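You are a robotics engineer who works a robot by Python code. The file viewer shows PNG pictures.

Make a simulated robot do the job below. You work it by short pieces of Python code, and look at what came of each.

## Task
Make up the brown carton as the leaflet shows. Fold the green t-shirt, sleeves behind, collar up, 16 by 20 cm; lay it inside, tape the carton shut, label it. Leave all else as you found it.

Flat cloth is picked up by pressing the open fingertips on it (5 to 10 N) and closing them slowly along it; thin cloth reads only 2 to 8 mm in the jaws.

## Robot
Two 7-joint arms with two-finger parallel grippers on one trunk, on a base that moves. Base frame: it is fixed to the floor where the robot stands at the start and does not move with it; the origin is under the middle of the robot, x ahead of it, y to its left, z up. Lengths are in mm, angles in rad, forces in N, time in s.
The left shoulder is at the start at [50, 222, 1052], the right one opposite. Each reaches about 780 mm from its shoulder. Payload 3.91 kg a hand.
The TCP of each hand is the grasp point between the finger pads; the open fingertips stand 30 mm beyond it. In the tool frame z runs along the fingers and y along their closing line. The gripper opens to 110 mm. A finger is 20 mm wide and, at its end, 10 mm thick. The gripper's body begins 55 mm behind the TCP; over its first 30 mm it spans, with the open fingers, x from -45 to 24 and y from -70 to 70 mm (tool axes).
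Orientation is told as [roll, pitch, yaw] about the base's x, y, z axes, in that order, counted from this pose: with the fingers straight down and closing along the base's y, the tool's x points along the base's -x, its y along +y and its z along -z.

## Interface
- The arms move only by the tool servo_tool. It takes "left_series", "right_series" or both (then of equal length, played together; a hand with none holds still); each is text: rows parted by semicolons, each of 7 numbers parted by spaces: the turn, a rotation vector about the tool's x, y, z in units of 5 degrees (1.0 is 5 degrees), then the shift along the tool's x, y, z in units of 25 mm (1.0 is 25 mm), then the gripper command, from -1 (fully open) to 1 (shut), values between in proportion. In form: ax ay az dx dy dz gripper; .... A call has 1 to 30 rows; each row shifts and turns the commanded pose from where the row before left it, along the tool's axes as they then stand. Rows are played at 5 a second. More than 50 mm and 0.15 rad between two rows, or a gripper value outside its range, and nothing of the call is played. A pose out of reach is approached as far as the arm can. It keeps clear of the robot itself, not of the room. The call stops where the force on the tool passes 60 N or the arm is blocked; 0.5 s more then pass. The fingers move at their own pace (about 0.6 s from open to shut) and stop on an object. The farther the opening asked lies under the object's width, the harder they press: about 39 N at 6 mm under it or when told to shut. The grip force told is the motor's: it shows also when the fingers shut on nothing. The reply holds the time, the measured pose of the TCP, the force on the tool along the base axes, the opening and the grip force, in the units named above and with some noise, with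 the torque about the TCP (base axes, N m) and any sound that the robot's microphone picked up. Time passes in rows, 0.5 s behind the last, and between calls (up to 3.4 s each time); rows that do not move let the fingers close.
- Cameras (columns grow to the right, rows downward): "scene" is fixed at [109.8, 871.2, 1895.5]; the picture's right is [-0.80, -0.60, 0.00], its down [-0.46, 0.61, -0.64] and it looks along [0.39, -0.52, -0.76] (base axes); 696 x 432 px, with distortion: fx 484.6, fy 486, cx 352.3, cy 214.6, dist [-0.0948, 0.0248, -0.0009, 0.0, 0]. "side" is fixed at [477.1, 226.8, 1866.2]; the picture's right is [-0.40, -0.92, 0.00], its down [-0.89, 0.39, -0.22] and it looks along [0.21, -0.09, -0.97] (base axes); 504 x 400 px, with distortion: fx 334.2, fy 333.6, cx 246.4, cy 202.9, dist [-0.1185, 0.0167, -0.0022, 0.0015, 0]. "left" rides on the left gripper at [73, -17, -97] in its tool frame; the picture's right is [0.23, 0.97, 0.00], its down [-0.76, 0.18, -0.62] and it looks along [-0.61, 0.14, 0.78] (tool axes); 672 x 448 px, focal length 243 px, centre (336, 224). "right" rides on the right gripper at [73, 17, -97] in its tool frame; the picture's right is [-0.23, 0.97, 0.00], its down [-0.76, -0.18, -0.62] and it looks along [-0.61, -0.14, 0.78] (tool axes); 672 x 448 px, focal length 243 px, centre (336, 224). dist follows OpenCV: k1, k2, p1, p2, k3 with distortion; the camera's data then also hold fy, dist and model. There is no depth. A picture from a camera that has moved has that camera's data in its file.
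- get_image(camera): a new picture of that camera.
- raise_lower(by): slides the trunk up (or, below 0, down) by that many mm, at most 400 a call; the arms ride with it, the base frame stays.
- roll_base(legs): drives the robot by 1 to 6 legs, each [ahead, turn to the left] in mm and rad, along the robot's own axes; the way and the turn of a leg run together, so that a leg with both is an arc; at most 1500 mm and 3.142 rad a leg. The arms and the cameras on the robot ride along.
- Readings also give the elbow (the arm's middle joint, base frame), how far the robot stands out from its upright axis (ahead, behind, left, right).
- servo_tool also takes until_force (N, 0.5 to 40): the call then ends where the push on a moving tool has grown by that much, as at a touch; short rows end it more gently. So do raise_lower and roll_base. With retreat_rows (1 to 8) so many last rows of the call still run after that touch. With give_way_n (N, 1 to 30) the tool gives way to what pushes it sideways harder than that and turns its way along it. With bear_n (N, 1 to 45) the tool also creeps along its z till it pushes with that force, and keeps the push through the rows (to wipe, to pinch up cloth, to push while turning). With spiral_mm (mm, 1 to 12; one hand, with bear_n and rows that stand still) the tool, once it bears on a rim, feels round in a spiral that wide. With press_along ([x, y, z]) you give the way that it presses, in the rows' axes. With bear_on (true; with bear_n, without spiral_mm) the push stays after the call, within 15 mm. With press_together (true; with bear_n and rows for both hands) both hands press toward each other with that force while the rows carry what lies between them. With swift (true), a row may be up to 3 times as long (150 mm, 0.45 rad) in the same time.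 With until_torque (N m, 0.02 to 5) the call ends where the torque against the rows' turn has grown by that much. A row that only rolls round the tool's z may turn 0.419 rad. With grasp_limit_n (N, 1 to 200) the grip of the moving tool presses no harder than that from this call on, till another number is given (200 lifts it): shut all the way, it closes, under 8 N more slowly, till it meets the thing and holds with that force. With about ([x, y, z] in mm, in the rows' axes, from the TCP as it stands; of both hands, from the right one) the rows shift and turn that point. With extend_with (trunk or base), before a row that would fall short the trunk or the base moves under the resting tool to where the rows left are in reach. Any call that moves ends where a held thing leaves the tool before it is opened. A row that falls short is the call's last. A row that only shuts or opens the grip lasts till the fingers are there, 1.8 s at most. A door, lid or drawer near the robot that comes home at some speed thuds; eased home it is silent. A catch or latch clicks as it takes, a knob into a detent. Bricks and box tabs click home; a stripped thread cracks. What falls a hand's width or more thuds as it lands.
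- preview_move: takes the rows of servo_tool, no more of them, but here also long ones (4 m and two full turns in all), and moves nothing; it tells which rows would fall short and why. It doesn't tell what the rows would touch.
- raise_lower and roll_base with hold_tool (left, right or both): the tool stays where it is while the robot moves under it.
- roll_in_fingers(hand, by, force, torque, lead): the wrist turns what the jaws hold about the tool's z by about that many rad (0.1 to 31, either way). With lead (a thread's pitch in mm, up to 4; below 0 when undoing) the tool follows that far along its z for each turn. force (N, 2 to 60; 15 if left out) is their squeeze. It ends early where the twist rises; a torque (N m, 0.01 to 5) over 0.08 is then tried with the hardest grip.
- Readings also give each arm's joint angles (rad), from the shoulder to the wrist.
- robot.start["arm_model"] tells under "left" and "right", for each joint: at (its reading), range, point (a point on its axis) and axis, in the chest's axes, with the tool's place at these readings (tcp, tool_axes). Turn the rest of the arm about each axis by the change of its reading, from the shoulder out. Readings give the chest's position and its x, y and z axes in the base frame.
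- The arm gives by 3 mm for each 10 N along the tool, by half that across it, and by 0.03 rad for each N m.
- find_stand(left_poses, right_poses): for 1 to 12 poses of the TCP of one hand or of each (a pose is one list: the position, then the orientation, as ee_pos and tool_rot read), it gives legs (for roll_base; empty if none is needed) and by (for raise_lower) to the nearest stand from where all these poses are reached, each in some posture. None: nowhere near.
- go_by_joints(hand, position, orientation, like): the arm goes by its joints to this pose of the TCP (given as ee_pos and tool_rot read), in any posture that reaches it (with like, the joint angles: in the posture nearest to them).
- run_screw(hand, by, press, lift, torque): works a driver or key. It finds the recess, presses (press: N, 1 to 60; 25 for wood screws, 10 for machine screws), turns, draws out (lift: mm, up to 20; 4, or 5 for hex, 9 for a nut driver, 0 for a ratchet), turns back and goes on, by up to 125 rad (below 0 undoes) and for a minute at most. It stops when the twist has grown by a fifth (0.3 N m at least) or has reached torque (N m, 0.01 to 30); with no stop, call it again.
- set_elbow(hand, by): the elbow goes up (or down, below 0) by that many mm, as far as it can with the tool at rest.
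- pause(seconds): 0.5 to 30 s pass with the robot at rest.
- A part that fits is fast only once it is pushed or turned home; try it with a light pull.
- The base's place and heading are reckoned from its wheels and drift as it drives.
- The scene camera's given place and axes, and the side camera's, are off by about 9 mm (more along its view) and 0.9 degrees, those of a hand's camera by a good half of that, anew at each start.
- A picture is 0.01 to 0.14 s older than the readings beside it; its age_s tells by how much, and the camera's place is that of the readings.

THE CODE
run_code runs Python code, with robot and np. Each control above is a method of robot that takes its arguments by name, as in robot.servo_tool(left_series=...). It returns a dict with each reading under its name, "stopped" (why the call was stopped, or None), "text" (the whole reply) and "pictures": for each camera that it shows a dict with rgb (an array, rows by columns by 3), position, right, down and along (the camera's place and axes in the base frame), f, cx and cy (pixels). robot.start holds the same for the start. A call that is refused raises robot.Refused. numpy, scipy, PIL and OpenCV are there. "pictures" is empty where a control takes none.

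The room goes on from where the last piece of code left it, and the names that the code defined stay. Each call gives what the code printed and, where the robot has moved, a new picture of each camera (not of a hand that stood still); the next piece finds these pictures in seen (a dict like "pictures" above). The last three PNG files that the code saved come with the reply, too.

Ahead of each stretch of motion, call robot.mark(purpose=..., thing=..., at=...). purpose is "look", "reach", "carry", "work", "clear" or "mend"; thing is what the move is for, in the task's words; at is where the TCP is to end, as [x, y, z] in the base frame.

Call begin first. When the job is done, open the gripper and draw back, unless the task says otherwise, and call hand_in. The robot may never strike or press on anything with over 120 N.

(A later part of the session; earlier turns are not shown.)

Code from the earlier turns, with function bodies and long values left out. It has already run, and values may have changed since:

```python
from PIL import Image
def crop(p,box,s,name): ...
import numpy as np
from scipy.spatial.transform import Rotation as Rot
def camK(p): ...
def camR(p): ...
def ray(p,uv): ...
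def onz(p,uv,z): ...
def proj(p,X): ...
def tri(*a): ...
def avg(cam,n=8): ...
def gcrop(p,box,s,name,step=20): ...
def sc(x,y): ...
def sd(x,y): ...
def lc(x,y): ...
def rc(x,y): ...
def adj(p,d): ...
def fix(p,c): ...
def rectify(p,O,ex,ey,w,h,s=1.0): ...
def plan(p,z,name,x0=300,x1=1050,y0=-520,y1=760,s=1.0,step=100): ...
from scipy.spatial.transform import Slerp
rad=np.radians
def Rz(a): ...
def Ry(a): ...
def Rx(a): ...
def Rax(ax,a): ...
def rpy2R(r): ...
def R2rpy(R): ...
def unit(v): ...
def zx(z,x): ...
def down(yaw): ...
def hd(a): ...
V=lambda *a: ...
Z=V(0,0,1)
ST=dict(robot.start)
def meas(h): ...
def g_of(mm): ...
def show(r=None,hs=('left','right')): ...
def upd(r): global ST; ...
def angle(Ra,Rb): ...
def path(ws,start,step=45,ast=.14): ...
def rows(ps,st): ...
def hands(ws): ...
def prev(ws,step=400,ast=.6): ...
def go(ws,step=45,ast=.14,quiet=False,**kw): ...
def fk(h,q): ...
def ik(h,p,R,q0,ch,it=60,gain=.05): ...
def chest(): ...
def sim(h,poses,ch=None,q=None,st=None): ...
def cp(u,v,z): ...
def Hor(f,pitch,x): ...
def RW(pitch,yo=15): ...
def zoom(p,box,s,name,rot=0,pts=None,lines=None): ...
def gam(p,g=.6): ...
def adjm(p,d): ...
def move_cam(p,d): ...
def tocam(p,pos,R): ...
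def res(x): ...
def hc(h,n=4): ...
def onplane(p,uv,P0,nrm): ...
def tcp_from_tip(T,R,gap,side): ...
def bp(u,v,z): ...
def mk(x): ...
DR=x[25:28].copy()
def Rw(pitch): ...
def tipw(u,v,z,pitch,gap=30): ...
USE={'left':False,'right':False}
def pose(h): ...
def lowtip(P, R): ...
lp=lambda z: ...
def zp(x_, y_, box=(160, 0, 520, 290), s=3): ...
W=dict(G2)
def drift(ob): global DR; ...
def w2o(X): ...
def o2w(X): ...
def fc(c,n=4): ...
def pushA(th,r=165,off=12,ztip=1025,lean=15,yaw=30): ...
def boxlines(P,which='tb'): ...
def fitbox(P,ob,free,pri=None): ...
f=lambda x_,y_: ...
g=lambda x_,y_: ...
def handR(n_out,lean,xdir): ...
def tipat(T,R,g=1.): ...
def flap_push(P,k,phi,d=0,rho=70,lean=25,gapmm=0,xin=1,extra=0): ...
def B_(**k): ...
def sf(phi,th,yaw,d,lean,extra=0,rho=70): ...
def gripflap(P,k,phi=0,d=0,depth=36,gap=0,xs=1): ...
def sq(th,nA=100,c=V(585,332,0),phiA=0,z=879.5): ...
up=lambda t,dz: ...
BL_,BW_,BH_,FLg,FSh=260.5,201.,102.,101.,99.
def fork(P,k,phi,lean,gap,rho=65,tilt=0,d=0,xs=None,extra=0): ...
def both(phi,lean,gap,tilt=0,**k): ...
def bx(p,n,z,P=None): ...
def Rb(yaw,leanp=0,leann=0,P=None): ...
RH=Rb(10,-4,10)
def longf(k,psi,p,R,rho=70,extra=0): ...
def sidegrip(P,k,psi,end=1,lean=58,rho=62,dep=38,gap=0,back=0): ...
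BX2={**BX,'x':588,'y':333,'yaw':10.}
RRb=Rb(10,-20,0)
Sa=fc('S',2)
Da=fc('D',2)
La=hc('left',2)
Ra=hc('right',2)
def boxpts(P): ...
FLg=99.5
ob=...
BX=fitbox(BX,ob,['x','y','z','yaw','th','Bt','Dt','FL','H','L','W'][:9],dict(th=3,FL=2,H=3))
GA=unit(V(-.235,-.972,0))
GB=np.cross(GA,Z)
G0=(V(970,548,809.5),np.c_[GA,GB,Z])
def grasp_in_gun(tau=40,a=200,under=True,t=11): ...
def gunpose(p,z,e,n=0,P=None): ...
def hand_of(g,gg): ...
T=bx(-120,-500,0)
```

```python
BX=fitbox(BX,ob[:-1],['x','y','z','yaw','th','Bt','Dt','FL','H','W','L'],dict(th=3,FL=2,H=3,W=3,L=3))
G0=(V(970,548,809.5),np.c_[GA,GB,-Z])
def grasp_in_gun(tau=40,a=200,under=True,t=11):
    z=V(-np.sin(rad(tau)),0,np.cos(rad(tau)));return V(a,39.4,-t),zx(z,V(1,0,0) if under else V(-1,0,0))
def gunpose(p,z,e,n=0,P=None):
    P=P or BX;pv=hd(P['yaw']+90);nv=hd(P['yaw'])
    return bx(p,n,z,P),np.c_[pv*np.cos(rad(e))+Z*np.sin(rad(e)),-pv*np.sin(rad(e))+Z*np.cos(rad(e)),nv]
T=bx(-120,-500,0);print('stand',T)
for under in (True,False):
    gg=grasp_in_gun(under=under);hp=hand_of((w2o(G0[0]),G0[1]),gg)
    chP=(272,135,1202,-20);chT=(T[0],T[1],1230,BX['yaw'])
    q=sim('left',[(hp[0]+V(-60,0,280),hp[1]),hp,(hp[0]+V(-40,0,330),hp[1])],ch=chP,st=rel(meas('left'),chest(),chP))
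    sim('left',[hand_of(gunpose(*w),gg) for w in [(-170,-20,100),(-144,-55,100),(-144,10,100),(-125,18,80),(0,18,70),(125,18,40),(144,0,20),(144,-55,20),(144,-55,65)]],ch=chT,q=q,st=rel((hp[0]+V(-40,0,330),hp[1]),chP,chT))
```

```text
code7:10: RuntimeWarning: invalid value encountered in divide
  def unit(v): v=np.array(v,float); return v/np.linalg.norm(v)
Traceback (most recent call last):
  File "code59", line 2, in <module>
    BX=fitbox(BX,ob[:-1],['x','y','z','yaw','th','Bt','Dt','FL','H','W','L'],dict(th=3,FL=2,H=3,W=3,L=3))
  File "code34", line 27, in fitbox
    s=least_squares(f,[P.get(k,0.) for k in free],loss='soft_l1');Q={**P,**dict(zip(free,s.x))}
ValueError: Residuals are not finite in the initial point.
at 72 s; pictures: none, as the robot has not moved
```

```python
BX.update(L=260.5,W=201.)
BX=fitbox(BX,ob[:-1],['x','y','z','yaw','th','Bt','Dt','FL','H','W','L'],dict(th=3,FL=2,H=3,W=3,L=3))
G0=(V(970,548,809.5),np.c_[GA,GB,-Z])
def grasp_in_gun(tau=40,a=200,under=True,t=11):
    z=V(-np.sin(rad(tau)),0,np.cos(rad(tau)));return V(a,39.4,-t),zx(z,V(1,0,0) if under else V(-1,0,0))
def gunpose(p,z,e,n=0,P=None):
    P=P or BX;pv=hd(P['yaw']+90);nv=hd(P['yaw'])
    return bx(p,n,z,P),np.c_[pv*np.cos(rad(e))+Z*np.sin(rad(e)),-pv*np.sin(rad(e))+Z*np.cos(rad(e)),nv]
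T=bx(-120,-500,0);print('stand',T)
for under in (True,False):
    gg=grasp_in_gun(under=under);hp=hand_of((w2o(G0[0]),G0[1]),gg)
    chP=(272,135,1202,-20);chT=(T[0],T[1],1230,BX['yaw'])
    q=sim('left',[(hp[0]+V(-60,0,280),hp[1]),hp,(hp[0]+V(-40,0,330),hp[1])],ch=chP,st=rel(meas('left'),chest(),chP))
    sim('left',[hand_of(gunpose(*w),gg) for w in [(-170,-20,100),(-144,-55,100),(-144,10,100),(-125,18,80),(0,18,70),(125,18,40),(144,0,20),(144,-55,20),(144,-55,65)]],ch=chT,q=q,st=rel((hp[0]+V(-40,0,330),hp[1]),chP,chT))
```

```text
{'x': 591.9, 'y': 327.7, 'z': 881.0, 'yaw': 10.4, 'th': 90.0, 'At': 90.0, 'Ct': 90.0, 'Bt': 37.9, 'Dt': 41.1, 'rx': 0.0, 'ry': 0.0, 'FL': 99.1, 'H': 99.2, 'L': 261.1, 'W': 203.7}
res [ 0.6 -0.1 -0.2  0.1  0.9 -1.8  0.5 -1.5  0.9  0.6  0.8  0.2  1.2 -1.  -0.1 -0.9 -0.5  0.1  0.7 -0.8 -0.1 -0.   1.3 -1.2 -0.4  0.1  0.5 -0.9 -0.1 -0.7  1.6
 -0.9  0.9 -0.9  0.1  1.1 -3.  -5.5]
stand [121.9 119.1 983. ]
left [ 827.4  368.2 1100.5] q [2.03, 0.95, -2.04, 1.72, -1.83, 1.94, -0.84] elbow [ 636.  486. 1277.] worst 0.0
left [887.4 368.2 820.5] q [1.29, 0.65, -1.95, 1.06, -2.09, 1.41, -0.81] elbow [ 673.  403. 1126.] worst 0.0
left [ 847.4  368.2 1150.5] q [2.13, 0.89, -2.06, 1.58, -1.78, 1.97, -0.96] elbow [ 636.  473. 1301.] worst 0.0
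left [ 625.2   86.2 1153.1] q [2.0, -0.24, -1.85, 1.41, -1.97, 1.47, 1.62] elbow [ 404.  307. 1343.] worst 0.0
left [ 620.5  111.7 1118.1] q [1.95, -0.17, -1.9, 1.53, -2.04, 1.45, 1.7] elbow [ 411.  329. 1330.] worst 0.0
left [ 620.5  111.7 1183.1] q [2.06, -0.14, -1.81, 1.5, -1.93, 1.48, 1.59] elbow [ 398.  334. 1363.] worst 0.0
left [ 604.5  198.7 1204.8] q [2.05, 0.32, -1.75, 1.9, -2.04, 1.31, 1.79] elbow [ 371.  466. 1361.] worst 0.0
left [ 575.4  356.5 1202.4] q [1.91, 0.96, -1.63, 2.18, -2.08, 1.13, 1.54] elbow [ 261.  608. 1291.] worst 0.0
left [ 535.3  574.4 1159.7] q [1.52, 1.6, -1.49, 1.86, -0.99, 0.54, 0.36] elbow [  87.  642. 1231.] worst 0.0
left [ 523.4  638.9 1088.4] q [1.31, 1.56, -1.64, 1.51, 0.06, 0.7, -0.52] elbow [  99.  643. 1223.] worst 0.0
left [ 523.4  638.9 1033.4] q [1.15, 1.48, -1.64, 1.43, 0.26, 0.73, -0.76] elbow [ 118.  644. 1210.] worst 0.0
left [ 546.2  515.3 1125.9] q [1.31, 1.47, -1.27, 2.1, -1.93, 0.72, 0.99] elbow [ 125.  645. 1223.] worst 0.0
left [ 827.4  368.2 1100.5] q [2.21, 0.88, -2.3, 1.72, -1.71, 1.81, -2.98] elbow [ 630.  474. 1311.] worst 55.4
left [887.4 368.2 820.5] q [1.53, 0.49, -2.54, 1.06, -1.67, 1.16, -2.98] elbow [ 690.  359. 1174.] worst 52.0
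left [ 847.4  368.2 1150.5] q [2.35, 0.77, -2.42, 1.58, -1.59, 1.78, -2.98] elbow [ 622.  454. 1348.] worst 62.9
left [ 625.2   86.2 1153.1] q [2.01, -0.24, -1.86, 1.41, -1.96, 1.46, -1.52] elbow [ 403.  306. 1345.] worst 48.4
left [ 620.5  111.7 1118.1] q [1.96, -0.17, -1.91, 1.53, -2.03, 1.44, -1.43] elbow [ 410.  328. 1334.] worst 0.0
left [ 620.5  111.7 1183.1] q [2.07, -0.14, -1.83, 1.5, -1.92, 1.47, -1.55] elbow [ 396.  333. 1366.] worst 0.0
left [ 604.5  198.7 1204.8] q [2.08, 0.31, -1.77, 1.9, -2.02, 1.29, -1.34] elbow [ 368.  464. 1367.] worst 0.0
left [ 575.4  356.5 1202.4] q [1.95, 0.96, -1.67, 2.18, -2.07, 1.11, -1.59] elbow [ 260.  607. 1297.] worst 0.0
left [ 535.3  574.4 1159.7] q [1.56, 1.6, -1.54, 1.86, -0.99, 0.55, -2.78] elbow [  87.  642. 1231.] worst 0.0
left [ 523.4  638.9 1088.4] q [1.54, 1.56, -1.87, 1.51, 0.06, 0.7, -2.98] elbow [  99.  643. 1223.] worst 38.9
left [ 523.4  638.9 1033.4] q [1.18, 1.49, -1.67, 1.43, 0.26, 0.73, -2.98] elbow [ 118.  644. 1211.] worst 52.7
left [ 546.2  515.3 1125.9] q [1.28, 1.47, -1.25, 2.1, -1.93, 0.72, -2.16] elbow [ 125.  645. 1222.] worst 40.5
at 72 s; pictures: none, as the robot has not moved
```

```python
GG=grasp_in_gun(under=True);hp=hand_of((w2o(G0[0]),G0[1]),GG)
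robot.mark(purpose='reach',thing='tape gun',at=[float(v) for v in hp[0]])
lt=rel((V(770,330,1150),hp[1]),chP,chest());print(lt[0])
def rob(p,R,ch=None): ch=ch or chest(); return Rz(ch[3])@V(*p)+V(ch[0],ch[1],0),Rz(ch[3])@R
rt=rob((400,-170,1150),Hor(hd(10),58,hd(100)))
r=go([{'left':(*lt,g_of(56)),'right':(*rt,1.)}],quiet=True)
r=upd(robot.roll_base(legs=[[50,-0.87]]));show()
```

```text
[ 397.   636.  1150.1]
t 82.1 stopped: stopped in leg 1: the robot was blocked (the scanner: something stands in the base's way); the commanded pose is now the measured one base [259.4, 133.3, -0.159] chest [261.9, 137.7, 1203.0]
left [ 717.7  418.4 1149.3] rpy [ -0.2 -39.9  86.8] F [-0.3 -1.   3.1] M [-0.36, 0.34, -0.28] gap 55.9 gf 0.1 q [2.29, 0.84, -2.18, 1.88, -1.56, 1.98, -0.66] elb [545.0, 531.0, 1333.0]
right [ 627.6  -98.1 1149.3] rpy [ 31.9   0.  -89.8] F [ 0.7 -0.8 -2.3] M [0.12, -0.13, 0.09] gap 0.0 gf 27.9 q [2.16, 0.99, -1.78, 2.31, -1.65, 1.35, -0.4] elb [385.0, -350.0, 1300.0]
  >> stops so far: 1 | stopped in leg 1: the robot was blocked (the scanner: something stands in the base's way); the commanded pose is now the measured one
at 82 s; pictures: scene, right, left, side
```

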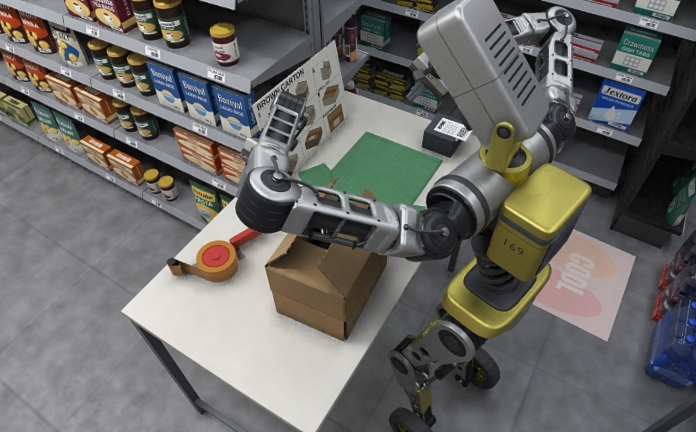

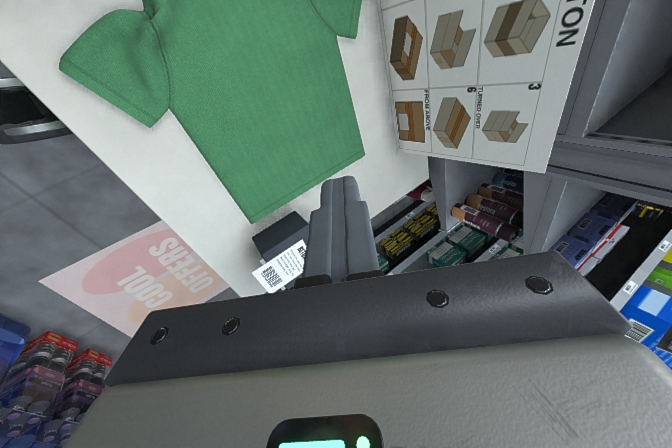

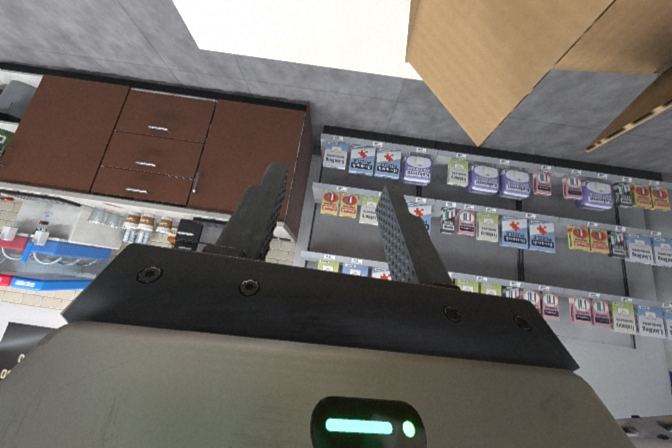

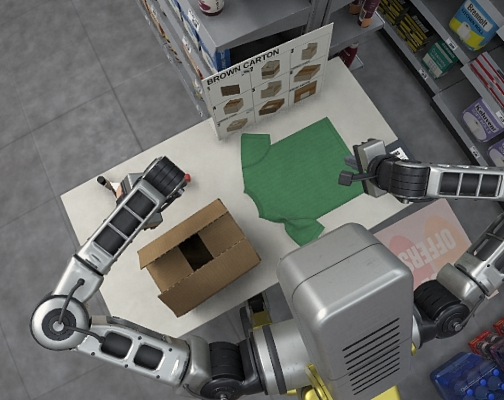

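```python
BXW={**BX};cw=o2w(V(BX['x'],BX['y'],0));BXW.update(x=cw[0],y=cw[1],yaw=BX['yaw']+np.degrees(DR[2]))
def box_from_world(PW): c=w2o(V(PW['x'],PW['y'],0));return {**PW,'x':c[0],'y':c[1],'yaw':PW['yaw']-np.degrees(DR[2])}
La=hc('left',3);Ra=hc('right',3);oW=boxpts(BXW)
drift([(La,(197,49),W['tableFL']),(Ra,(251.5,223.5),W['hemN']),(Ra,(364.5,154),W['hemF']),(Ra,(361,35),W['slvF2']),(La,(478,147),oW['Bt0']),(La,(587,150),oW['Dt1'])])
BX=box_from_world(BXW)
def gun_o(): return (w2o(G0[0]),Rot.from_rotvec([0,0,-DR[2]]).as_matrix()@G0[1])
hp=hand_of(gun_o(),GG);print(hp[0])
zoom(Ra,(380,0,590,180),4,'a.png',90)
ws=[{'left':(hp[0]+V(-35,-15,190),hp[1],g_of(56))},{'left':(hp[0]+V(0,0,75),hp[1],g_of(56))}]
prev(ws+[{'left':hp}])
```

```text
drift [-1.7 -8.1] 0.31 res [ 2.3 -0.5  0.1 -1.1  0.3 -0.9 -6.1  1.2  0.9 -2.3 -2.  -0.3]
[888.4 366.2 820.5]
3 rows: every row is in reach
at 82 s; pictures: scene, side, a.png
```

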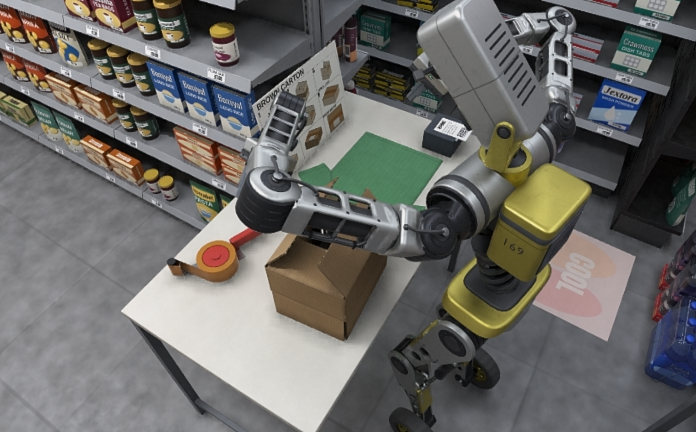

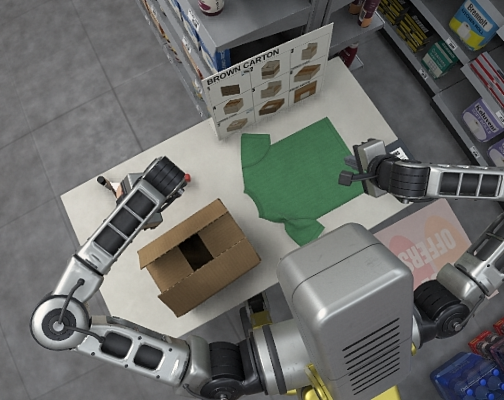

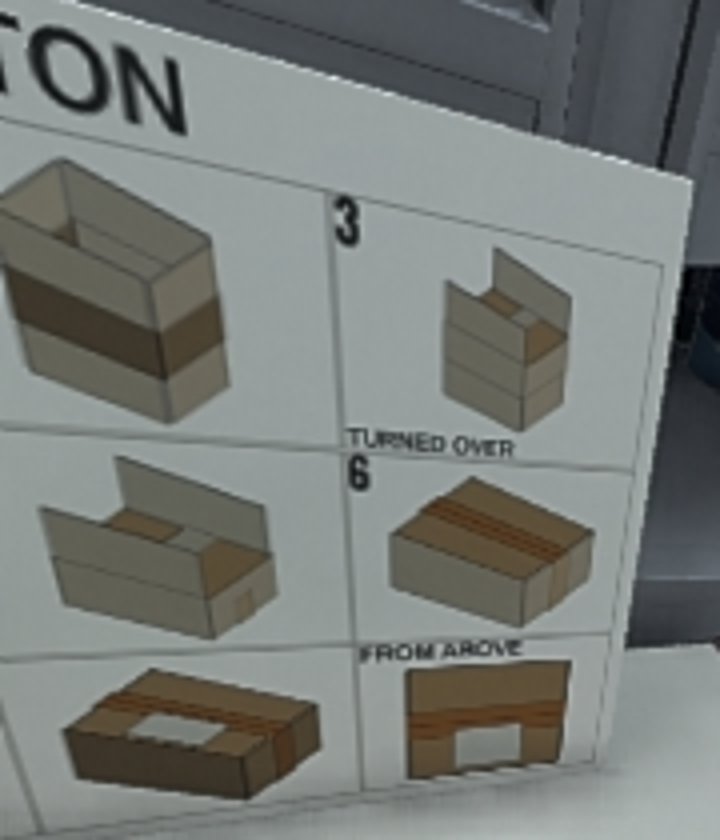

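```python
r=go(ws)
def gunlines(g):
    o,R=g;c=lambda a,b,r,t:[o+R@V(a+r*np.cos(w),b+r*np.sin(w),t) for w in np.linspace(0,2*np.pi,17)]
    Ls=[c(0,0,12,-24.5),c(0,0,12,24.5),c(101.9,63.9,53.5,-24.5)]
    for t in(-16,17): Ls.append([o+R@V(a,b,t) for a,b in((165,28.4),(292,28.4),(292,50.4),(165,50.4),(165,28.4))])
    Ls.append([o+R@V(*v) for v in((17.3,20.5,-26),(10.7,31.4,-26),(10.7,31.4,26),(17.3,20.5,26))])
    return Ls
La=hc('left',4);zoom(gam(La,.8),(180,20,500,300),3.5,'a.png',lines=gunlines(gun_o()))
```

```text
t 84.2 stopped: None base [259.4, 133.4, -0.159] chest [261.8, 137.8, 1203.2]
left [888.1 365.7 895.4] rpy [  0.4 -39.9  76. ] F [ 0.4 -0.3  2.9] M [-0.36, 0.13, -0.09] gap 55.9 gf 0.1 q [1.51, 0.33, -2.17, 0.88, -1.83, 1.41, -0.96] elb [642.0, 383.0, 1174.0]
  >> left joints allow a turn about the tool's z of: [1.92, -4.014] | stops so far: 1
  rows 8 / 8 err {'left': [0.6, 0.4]}
at 84 s; pictures: scene, left, side, a.png
```

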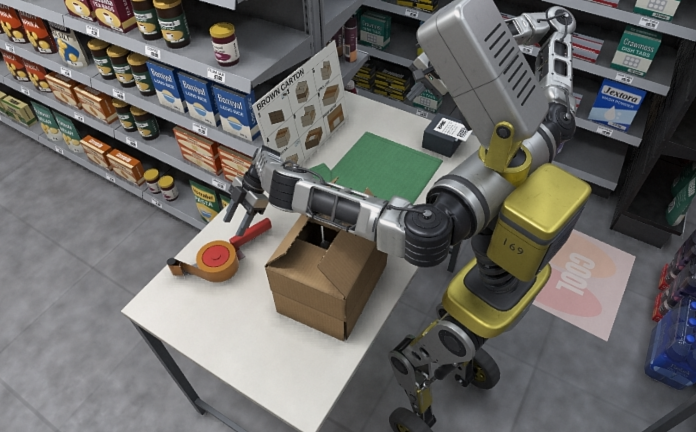

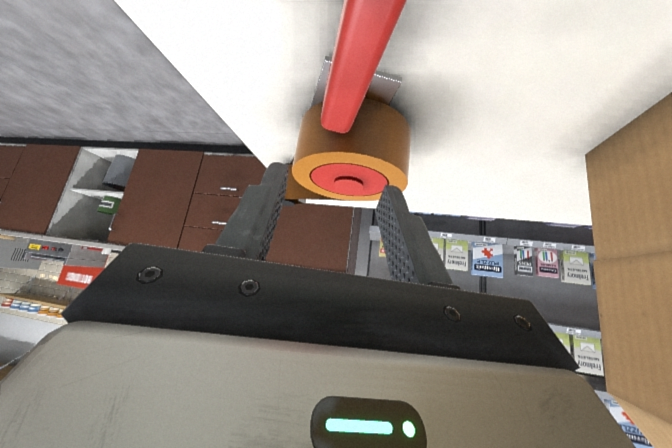

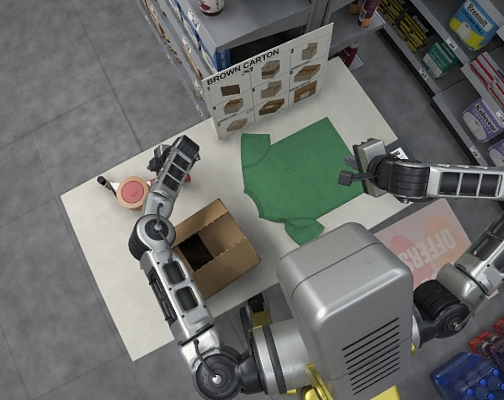

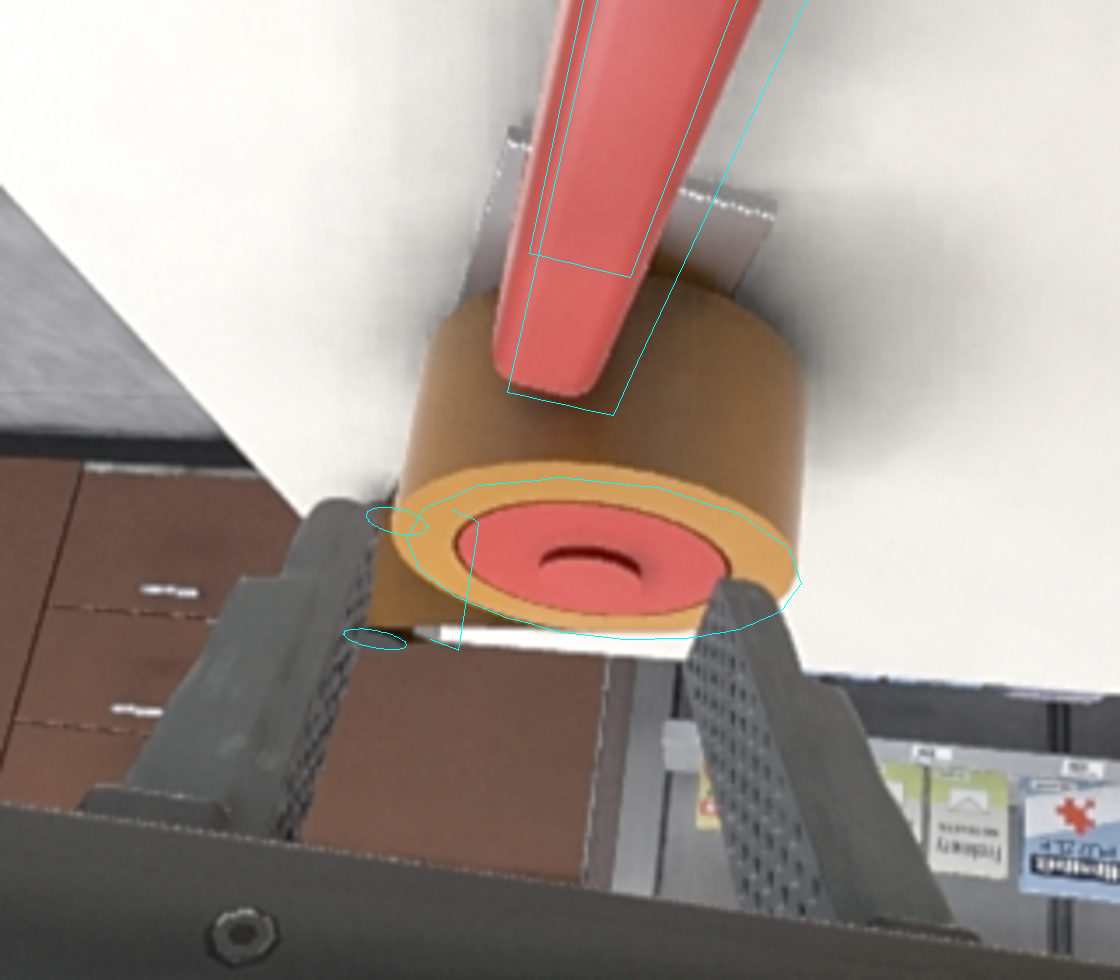

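```python
f=lambda x_,y_:(180+x_/3.5-.5,20+y_/3.5-.5)
o_,R_=gun_o()
for xy in [(497,355),(560,0),(600,380),(757,0),(545,393)]: print((onz(La,f(*xy),823)-o_)@R_)
for xy in [(590,555),(392,522),(797,575)]: print((onz(La,f(*xy),833)-o_)@R_)
```

```text
[172.4  25.1 -13.5]
[240.1  24.5 -13.5]
[171.9  45.7 -13.5]
[246.1  46.  -13.5]
[163.6  36.1 -13.5]
[111.8  58.7 -23.5]
[108.4   6.5 -23.5]
[124.3 111.2 -23.5]
at 84 s; pictures: none, as the robot has not moved
```

```python
GUN0=(o_+R_@V(2,-4.1,0),R_)
hp=hand_of(GUN0,GG)
r=upd(robot.set_elbow(hand='left',by=40));print(ST['left_elbow'])
r=go([{'left':(hp[0]+V(0,0,35),hp[1],g_of(50))},{'left':(*hp,g_of(46)),'n':2},{'left':(*hp,1.),'n':3,'gnow':1}])
La=hc('left',4);zoom(gam(La,.8),(150,20,560,300),2.7,'a.png',lines=gunlines(GUN0))
```

```text
[645.0, 357.0, 1201.0]
t 87.2 stopped: None base [259.4, 133.4, -0.159] chest [261.9, 137.8, 1202.3]
left [891.7 363.4 820. ] rpy [  0.  -40.2  75.8] F [-0.4 -1.   2.5] M [0.02, 0.43, -0.26] gap 21.7 gf 39.3 q [1.31, 0.17, -2.26, 0.53, -1.76, 1.26, -1.04] elb [632.0, 337.0, 1114.0]
  >> left joints allow a turn about the tool's z of: [1.92, -4.014] | stops so far: 1
  rows 6 / 6 err {'left': [0.6, 0.4]}
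at 87 s; pictures: scene, left, side, a.png
```

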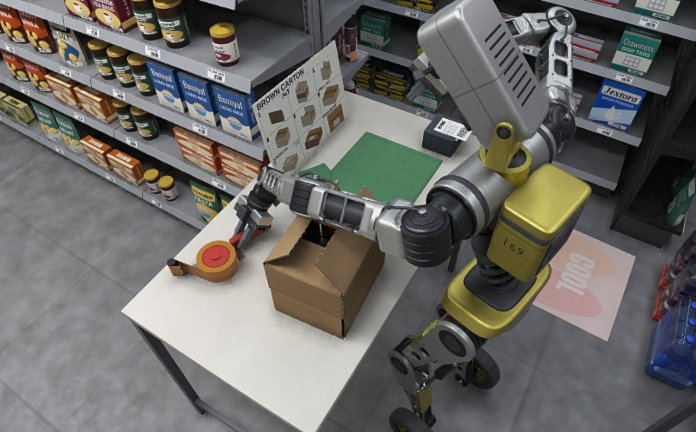

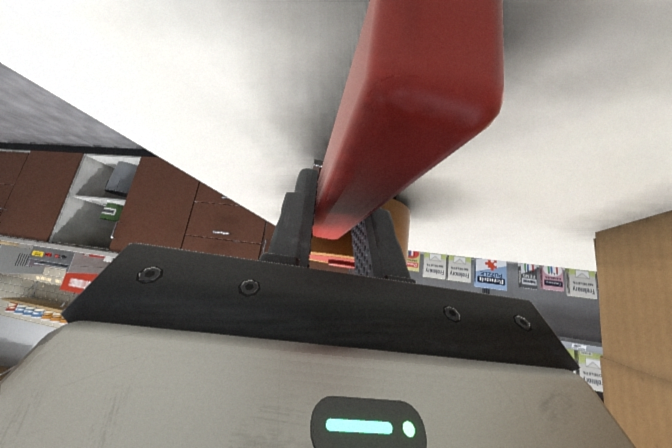

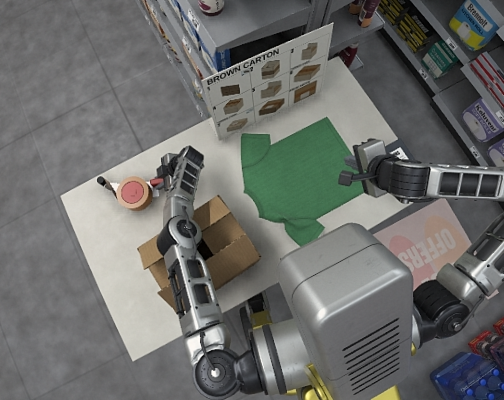

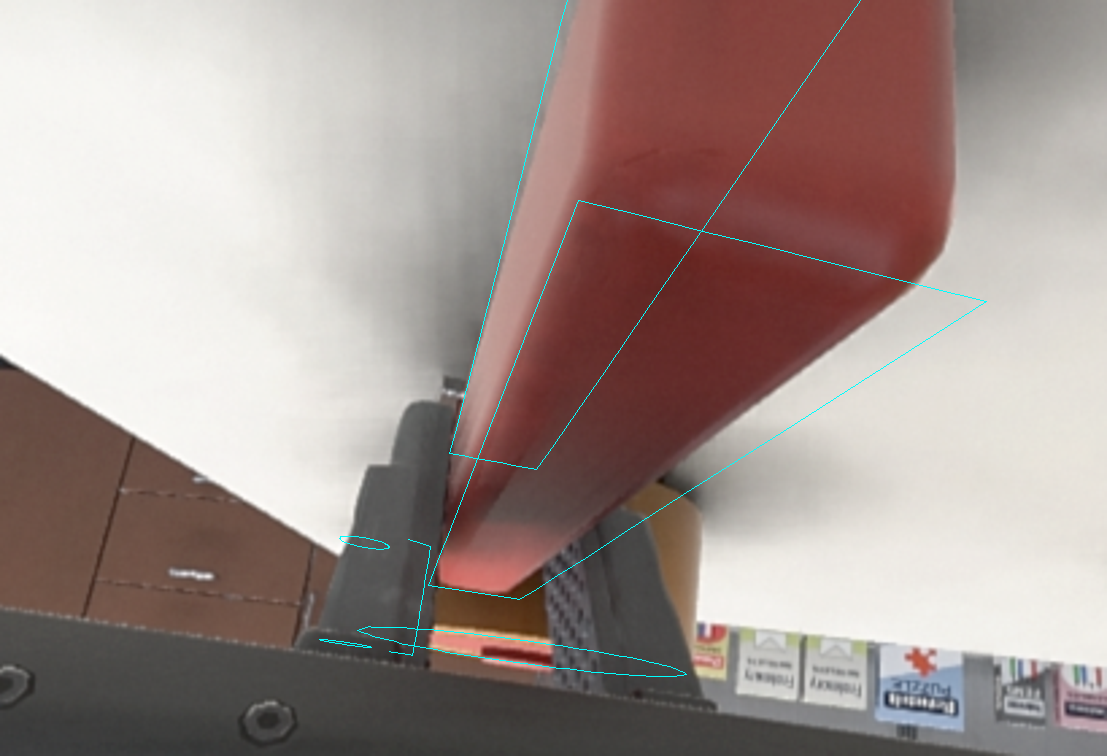

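```python
PICK=meas('left');PICKW=(o2w(PICK[0]),Rot.from_rotvec([0,0,DR[2]]).as_matrix()@PICK[1])
robot.mark(purpose='carry',thing='tape gun',at=[620,110,1150])
r=go([{'left':(PICK[0]+V(0,0,30),PICK[1]),'n':2},{'left':(PICK[0]+V(-15,0,150),PICK[1])},{'left':(V(830,330,1150),Rz(5)@PICK[1])}])
La2=hc('left',3)
Image.fromarray(np.hstack([gam(La,.8)['rgb'][:300,150:560],gam(La2,.8)['rgb'][:300,150:560]])).save('a.png')
```

```text
t 89.7 stopped: None base [259.4, 133.3, -0.159] chest [262.4, 138.0, 1203.6]
left [ 830.   330.6 1150.3] rpy [ -0.6 -39.5  81.2] F [ 1.2  0.3 -1.3] M [-0.73, 0.38, -0.14] gap 21.7 gf 39.2 q [2.07, 0.44, -2.09, 1.3, -1.6, 1.88, -0.91] elb [610.0, 418.0, 1326.0]
  >> left joints allow a turn about the tool's z of: [2.094, -3.84] | stops so far: 1
  rows 10 / 10 err {'left': [0.7, 0.9]}
at 90 s; pictures: scene, left, side, a.png
```

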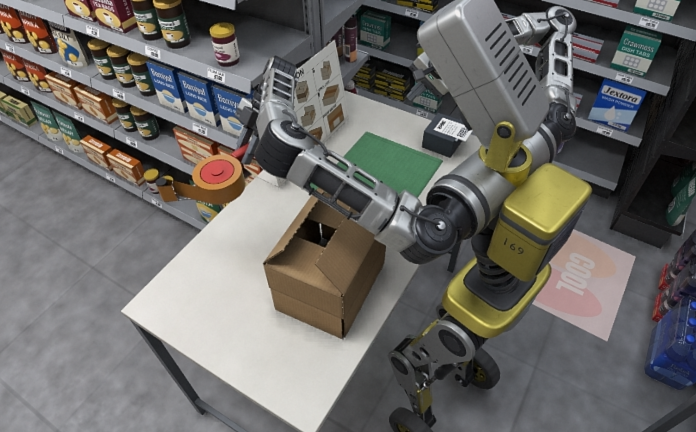

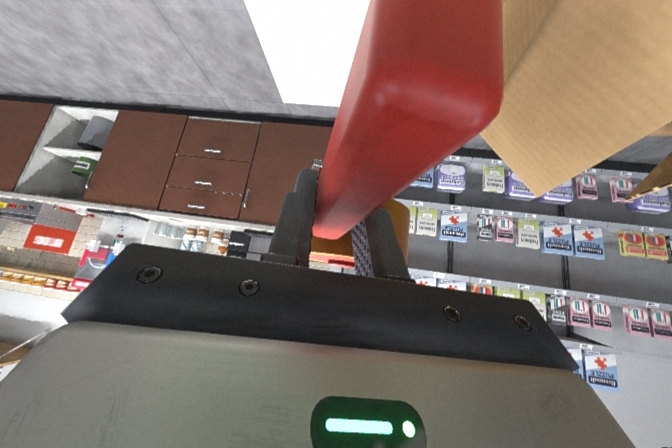

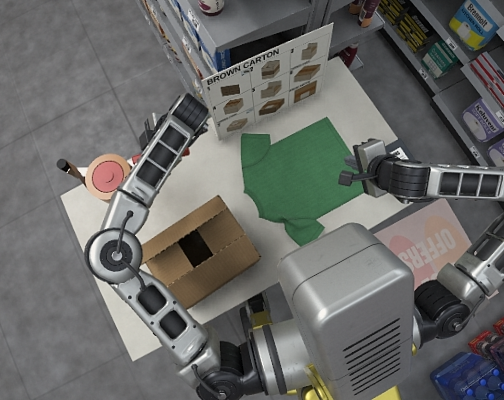

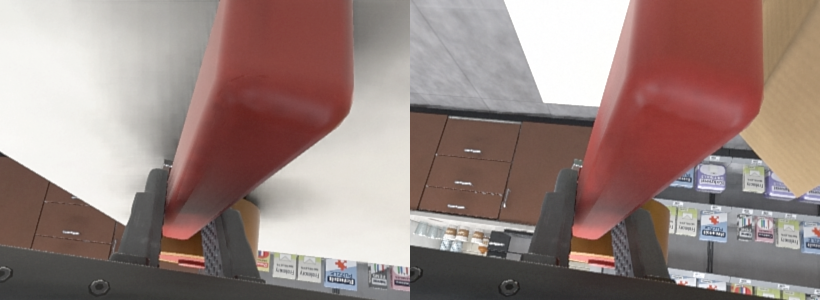

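```python
r=upd(robot.roll_base(legs=[[-130,0.24]]));show()
Ra=hc('right',3);La=hc('left',3)
Sw=fix(avg('scene',3),'S');Dw=fix(avg('side',3),'D')
gcrop(gam(Sw),(250,170,410,350),5,'a.png',10);gcrop(gam(Dw),(120,180,280,330),5,'b.png',10)
```

```text
t 91.4 stopped: None base [130.3, 144.4, 0.078] chest [130.8, 142.9, 1203.7]
left [ 635.8  465.1 1150. ] rpy [ -0.2 -40.2  94.9] F [-0.1  1.3 -1.9] M [-1.14, -0.09, -0.34] gap 21.7 gf 39.0 q [2.06, 0.43, -2.09, 1.29, -1.6, 1.88, -0.91] elb [402.0, 497.0, 1326.0]
right [ 542.2    1.1 1149.2] rpy [ 31.9   0.  -76. ] F [ 1.   0.1 -2.3] M [0.03, -0.28, -0.02] gap 0.0 gf 28.2 q [2.16, 1.0, -1.78, 2.31, -1.65, 1.34, -0.4] elb [366.0, -301.0, 1300.0]
  >> stops so far: 1
at 91 s; pictures: scene, right, left, side, a.png, b.png
```

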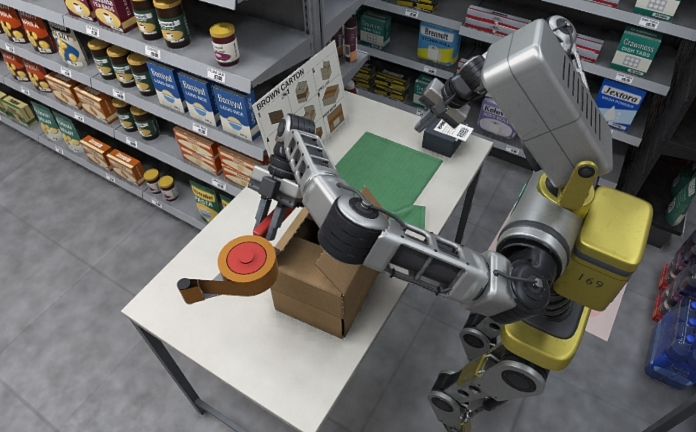

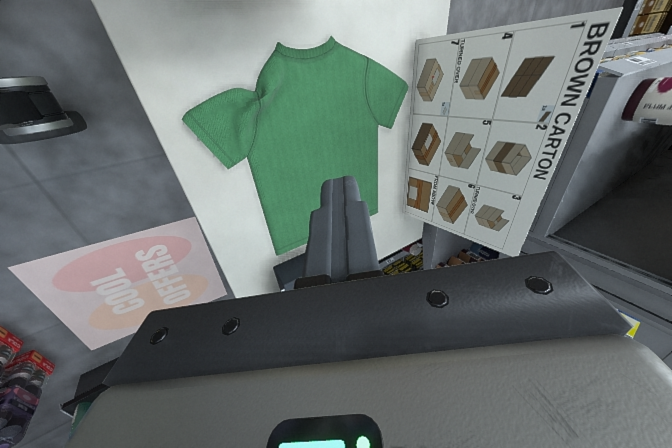

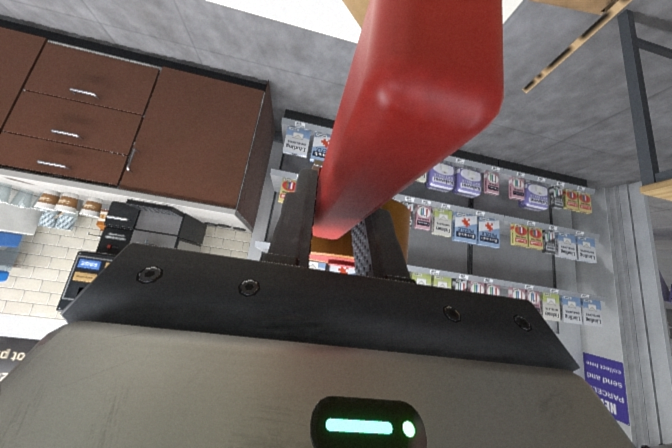

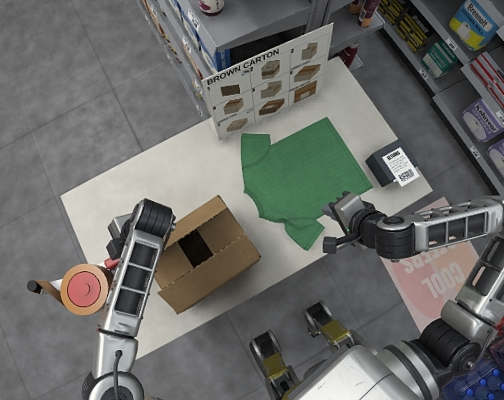

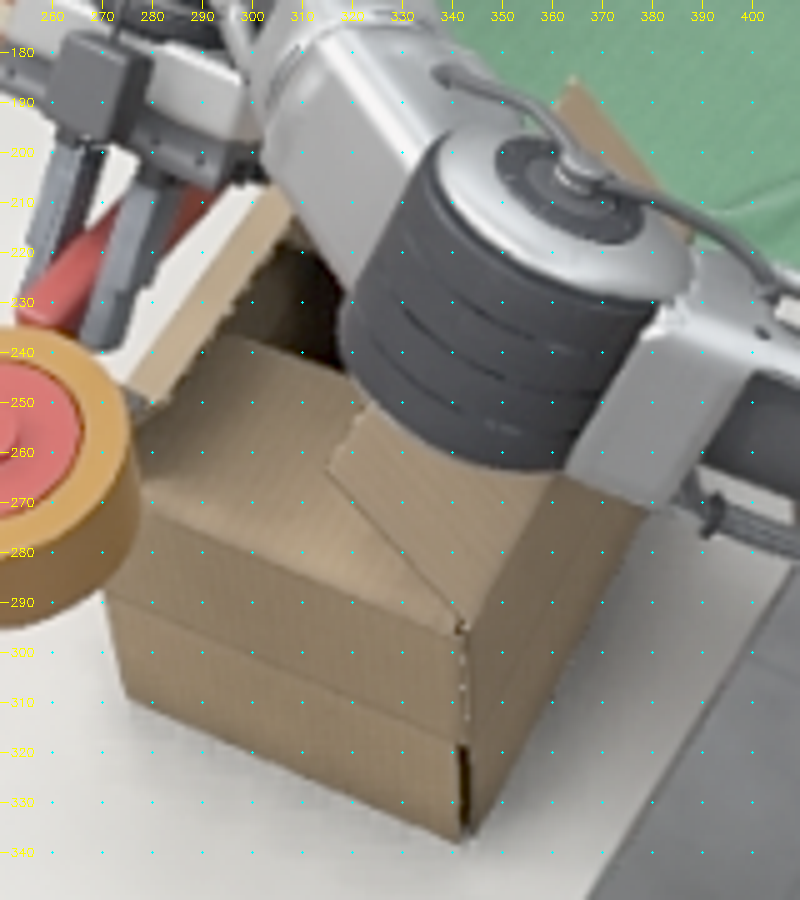

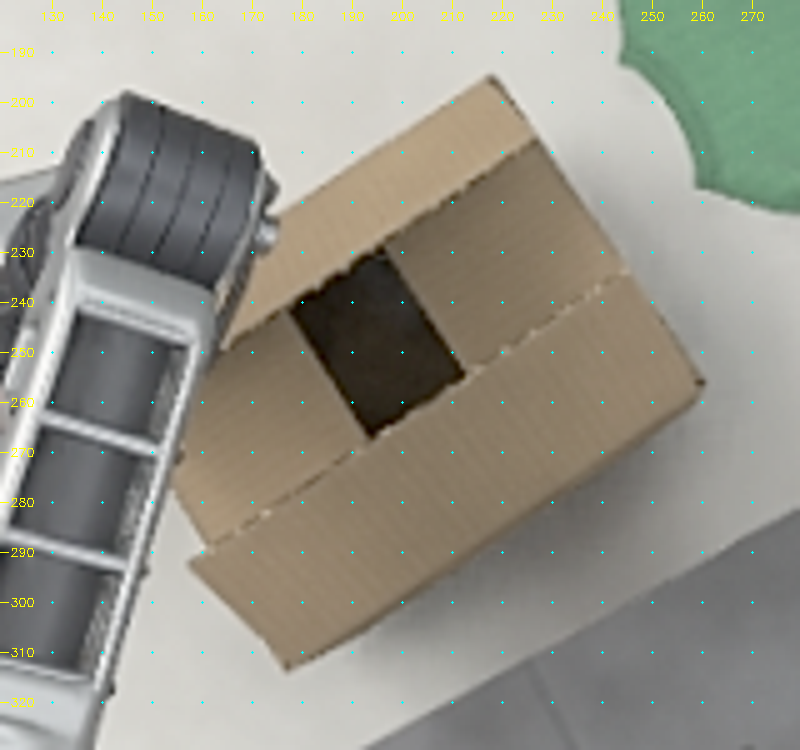

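```python
drift([(Ra,(276,255),W['hemN']),(Ra,(408,84),W['slvF1']),(Ra,(416,39),W['leafBL']),(Ra,(621,8),W['leafTL']),(Ra,(196,217),W['floorA']),(Ra,(9,267),W['floorB'])])
def toO(p): t=w2o(V(0,0,0));return move_cam(p,(t[0],t[1],-DR[2]))
Sa,Da=toO(Sw),toO(Dw);BX=box_from_world(BXW)
ob=[(Sa,'Dt0',(364,185)),(Sa,'Dt1',(315.5,263)),(Sa,'Dth1',(343,295)),(Sa,'Db1',(344,337)),(Sa,'Ab1',(275,308.5)),(Da,'Bth1',(218,194.5)),(Da,'Bt1',(227.5,207.5)),(Da,'Dt1',(157.5,292)),(Da,'Dth1',(177,313.5)),(Da,'Dth0',(260,257)),(Da,'Dt0',(245,234)),(La,'Dt1',(525,91))]
BX=fitbox(BX,ob,['x','y','yaw','Bt','Dt'],dict(Bt=3,Dt=3))
pl,Rl=meas('left');gn=(pl-Rl@GG[1].T@GG[0],Rl@GG[1].T)
for nm,a,b in(('roller',(184,284),(34,287.5)),('roll',(246,258),(84,290))):
    X,e=tri((Sa,a),(Da,b));print(nm,(X-gn[0])@gn[1],e)
zoom(gam(Sa),(165,220,295,315),8,'a.png',lines=gunlines(gn));zoom(gam(Da),(20,245,130,325),9,'b.png',lines=gunlines(gn))
```

```text
drift [ 2.3 -8. ] 0.6 res [ -0.2   0.   -0.1   1.3   0.1   0.3   0.9  -0.2  -1.3  -1.1 217.2  26.7]
{'x': 598.5, 'y': 322.6, 'z': 881.0, 'yaw': 9.9, 'th': 90.0, 'At': 90.0, 'Ct': 90.0, 'Bt': 38.4, 'Dt': 40.6, 'rx': 0.0, 'ry': 0.0, 'FL': 99.1, 'H': 99.2, 'L': 261.1, 'W': 203.7}
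res [ 1.4 -0.1 -0.6  0.4  0.2 -1.   0.6  0.6  0.1 -0.8 -1.2  0.8  0.  -0.1 -0.8  0.4  0.5 -0.8 -0.7  0.4  0.2 -0.7  0.  -0. ]
roller [ -0.4   9.  -21.7] [2.8, 2.8]
roll [102.3  67.8 -22.1] [1.7, 1.7]
at 91 s; pictures: a.png, b.png
```

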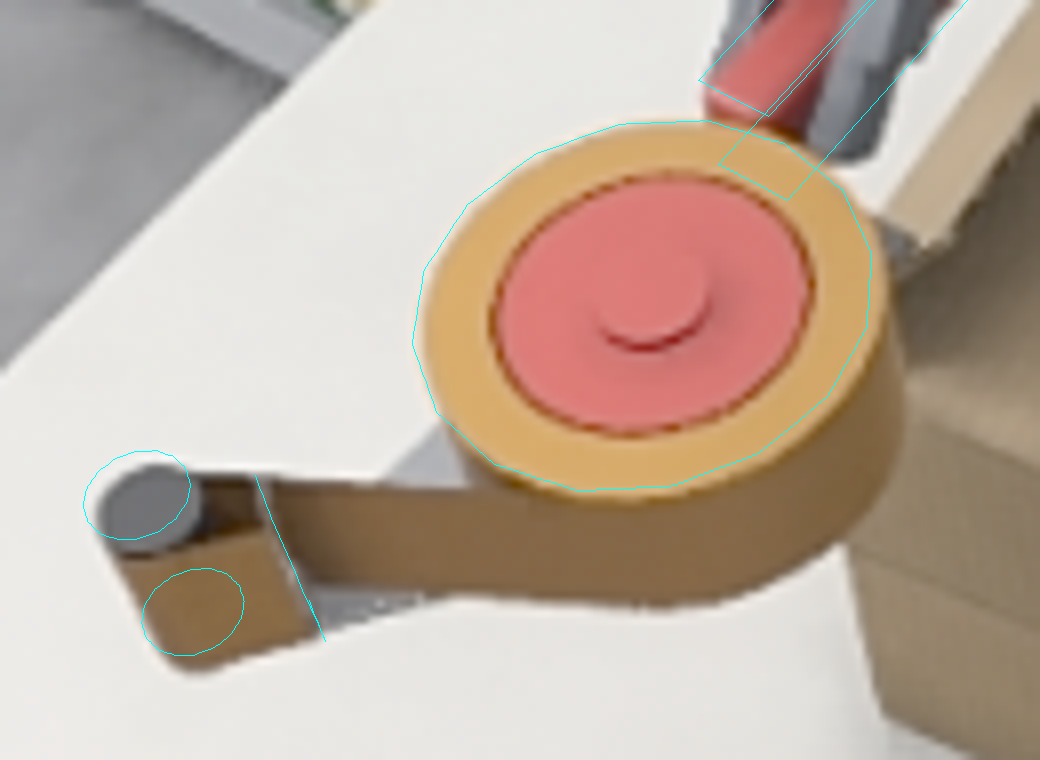

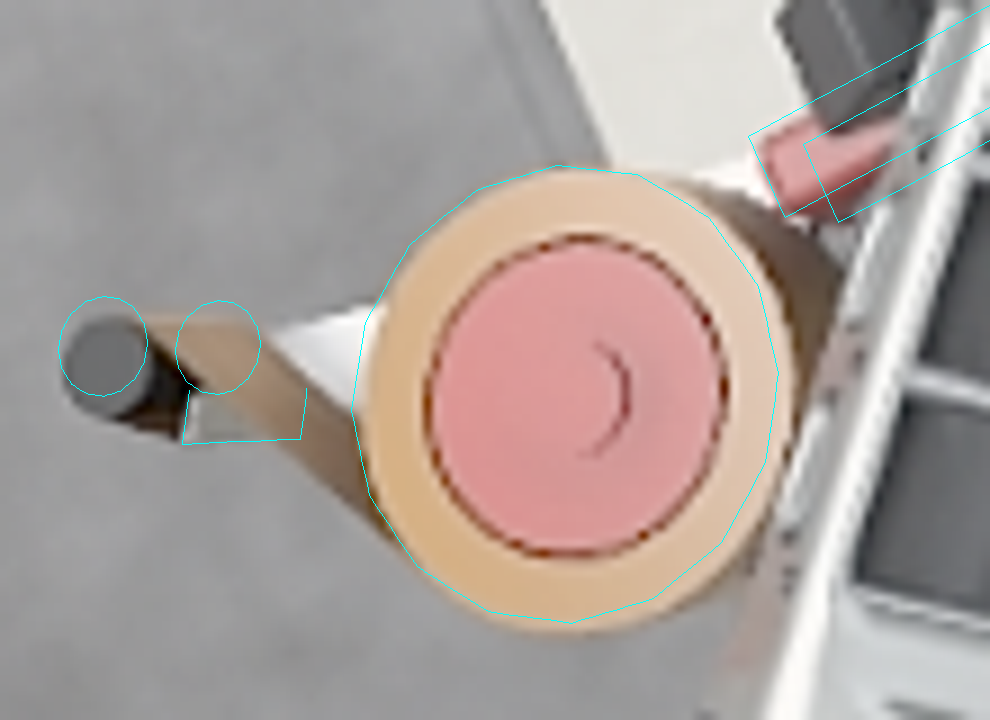

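```python
BL_,BW_,BH_=261.,203.,100.; BX.update(z=881.,H=100.,L=261.,W=203.,FL=99.5)
def gh(p,z,e,n=0): return (*hand_of(gunpose(p,z,e,n),GG),1.)
def Rhold(pitch,yo=0): 
    return Rax(hd(BX['yaw']+90),pitch)@Rz(yo)@Hor(hd(BX['yaw']),0,hd(BX['yaw']+90))
print(Rhold(35)[:,2],Rhold(35)[:,1])
def straddle(psi,p=-50,rho=87,pitch=87,dz=0):
    g=2*(BW_/2-rho*np.sin(rad(psi))+1.5*np.cos(rad(psi)))
    return tipat(bx(p,0,3+rho*np.cos(rad(psi))+1.5*np.sin(rad(psi))+dz),Rhold(pitch),g_of(g))
robot.mark(purpose='reach',thing='brown carton',at=[float(v) for v in straddle(38,dz=25)[0]])
ws=[{'left':(V(640,520,1240),Slerp([0,1],Rot.from_matrix([meas('left')[1],gh(0,0,80)[1]]))(.45).as_matrix(),1.),'right':(V(575,110,1160),Rhold(70),0.)},{'left':gh(200,90,80,10),'right':straddle(38,dz=38)}]
prev(ws+[{'right':straddle(90)},{'right':tipat(bx(-50,8,12),Rhold(35,15))},{'left':gh(0,80,95,50)},{'left':gh(-190,50,105,20)},{'left':gh(-170,-50,105)},{'left':gh(-140,-50,105)}])
```

```text
[ 0.8  0.1 -0.6] [0.6 0.1 0.8]
12 rows: left hand would fall short: row 10, 11, 12 (row 10: the arm would meet the other arm; short by 13.0 mm and 0.017 rad; the last pose is in reach with the trunk moved by -100.0 mm; with extend_with the robot looks for a place from which the rows are in reach)
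at 91 s; pictures: scene, side
```

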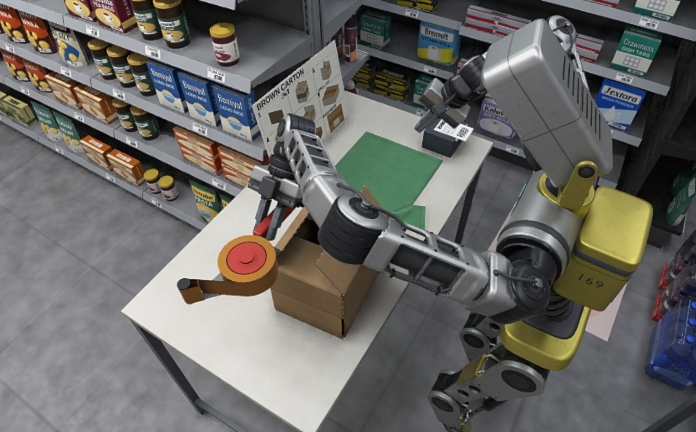

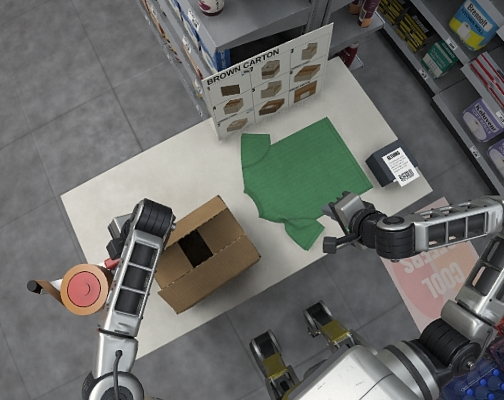

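```python
r=go(ws)
Ra=hc('right',3);zoom(gam(Ra),(100,0,600,300),2.2,'a.png',lines=boxlines(BX,'t'))
```

```text
t 95.3 stopped: None base [129.9, 144.4, 0.078] chest [130.1, 142.8, 1202.9]
left [ 562.8  515.2 1275.1] rpy [  15.3   48.8 -158.8] F [ 0.5 -1.6 -4.9] M [0.22, 0.28, 0.11] gap 21.7 gf 39.5 q [2.37, 1.34, -1.76, 2.0, -1.67, 1.31, 0.87] elb [204.0, 657.0, 1264.0]
right [ 604.4  273.2 1119.5] rpy [  2.7   0.1 -80.2] F [-0.2 -0.8 -0.6] M [0.14, -0.07, -0.11] gap 98.0 gf 0.0 q [1.89, -0.16, -1.7, 0.96, -1.25, 1.58, -0.56] elb [468.0, 13.0, 1292.0]
  >> left joints allow a turn about the tool's z of: [3.84, -2.094] | right joints allow a turn about the tool's z of: [3.665, -2.443] | stops so far: 1
  rows 17 / 17 err {'left': [1.3, 0.4], 'right': [1.3, 0.3]}
at 95 s; pictures: scene, right, left, side, a.png
```

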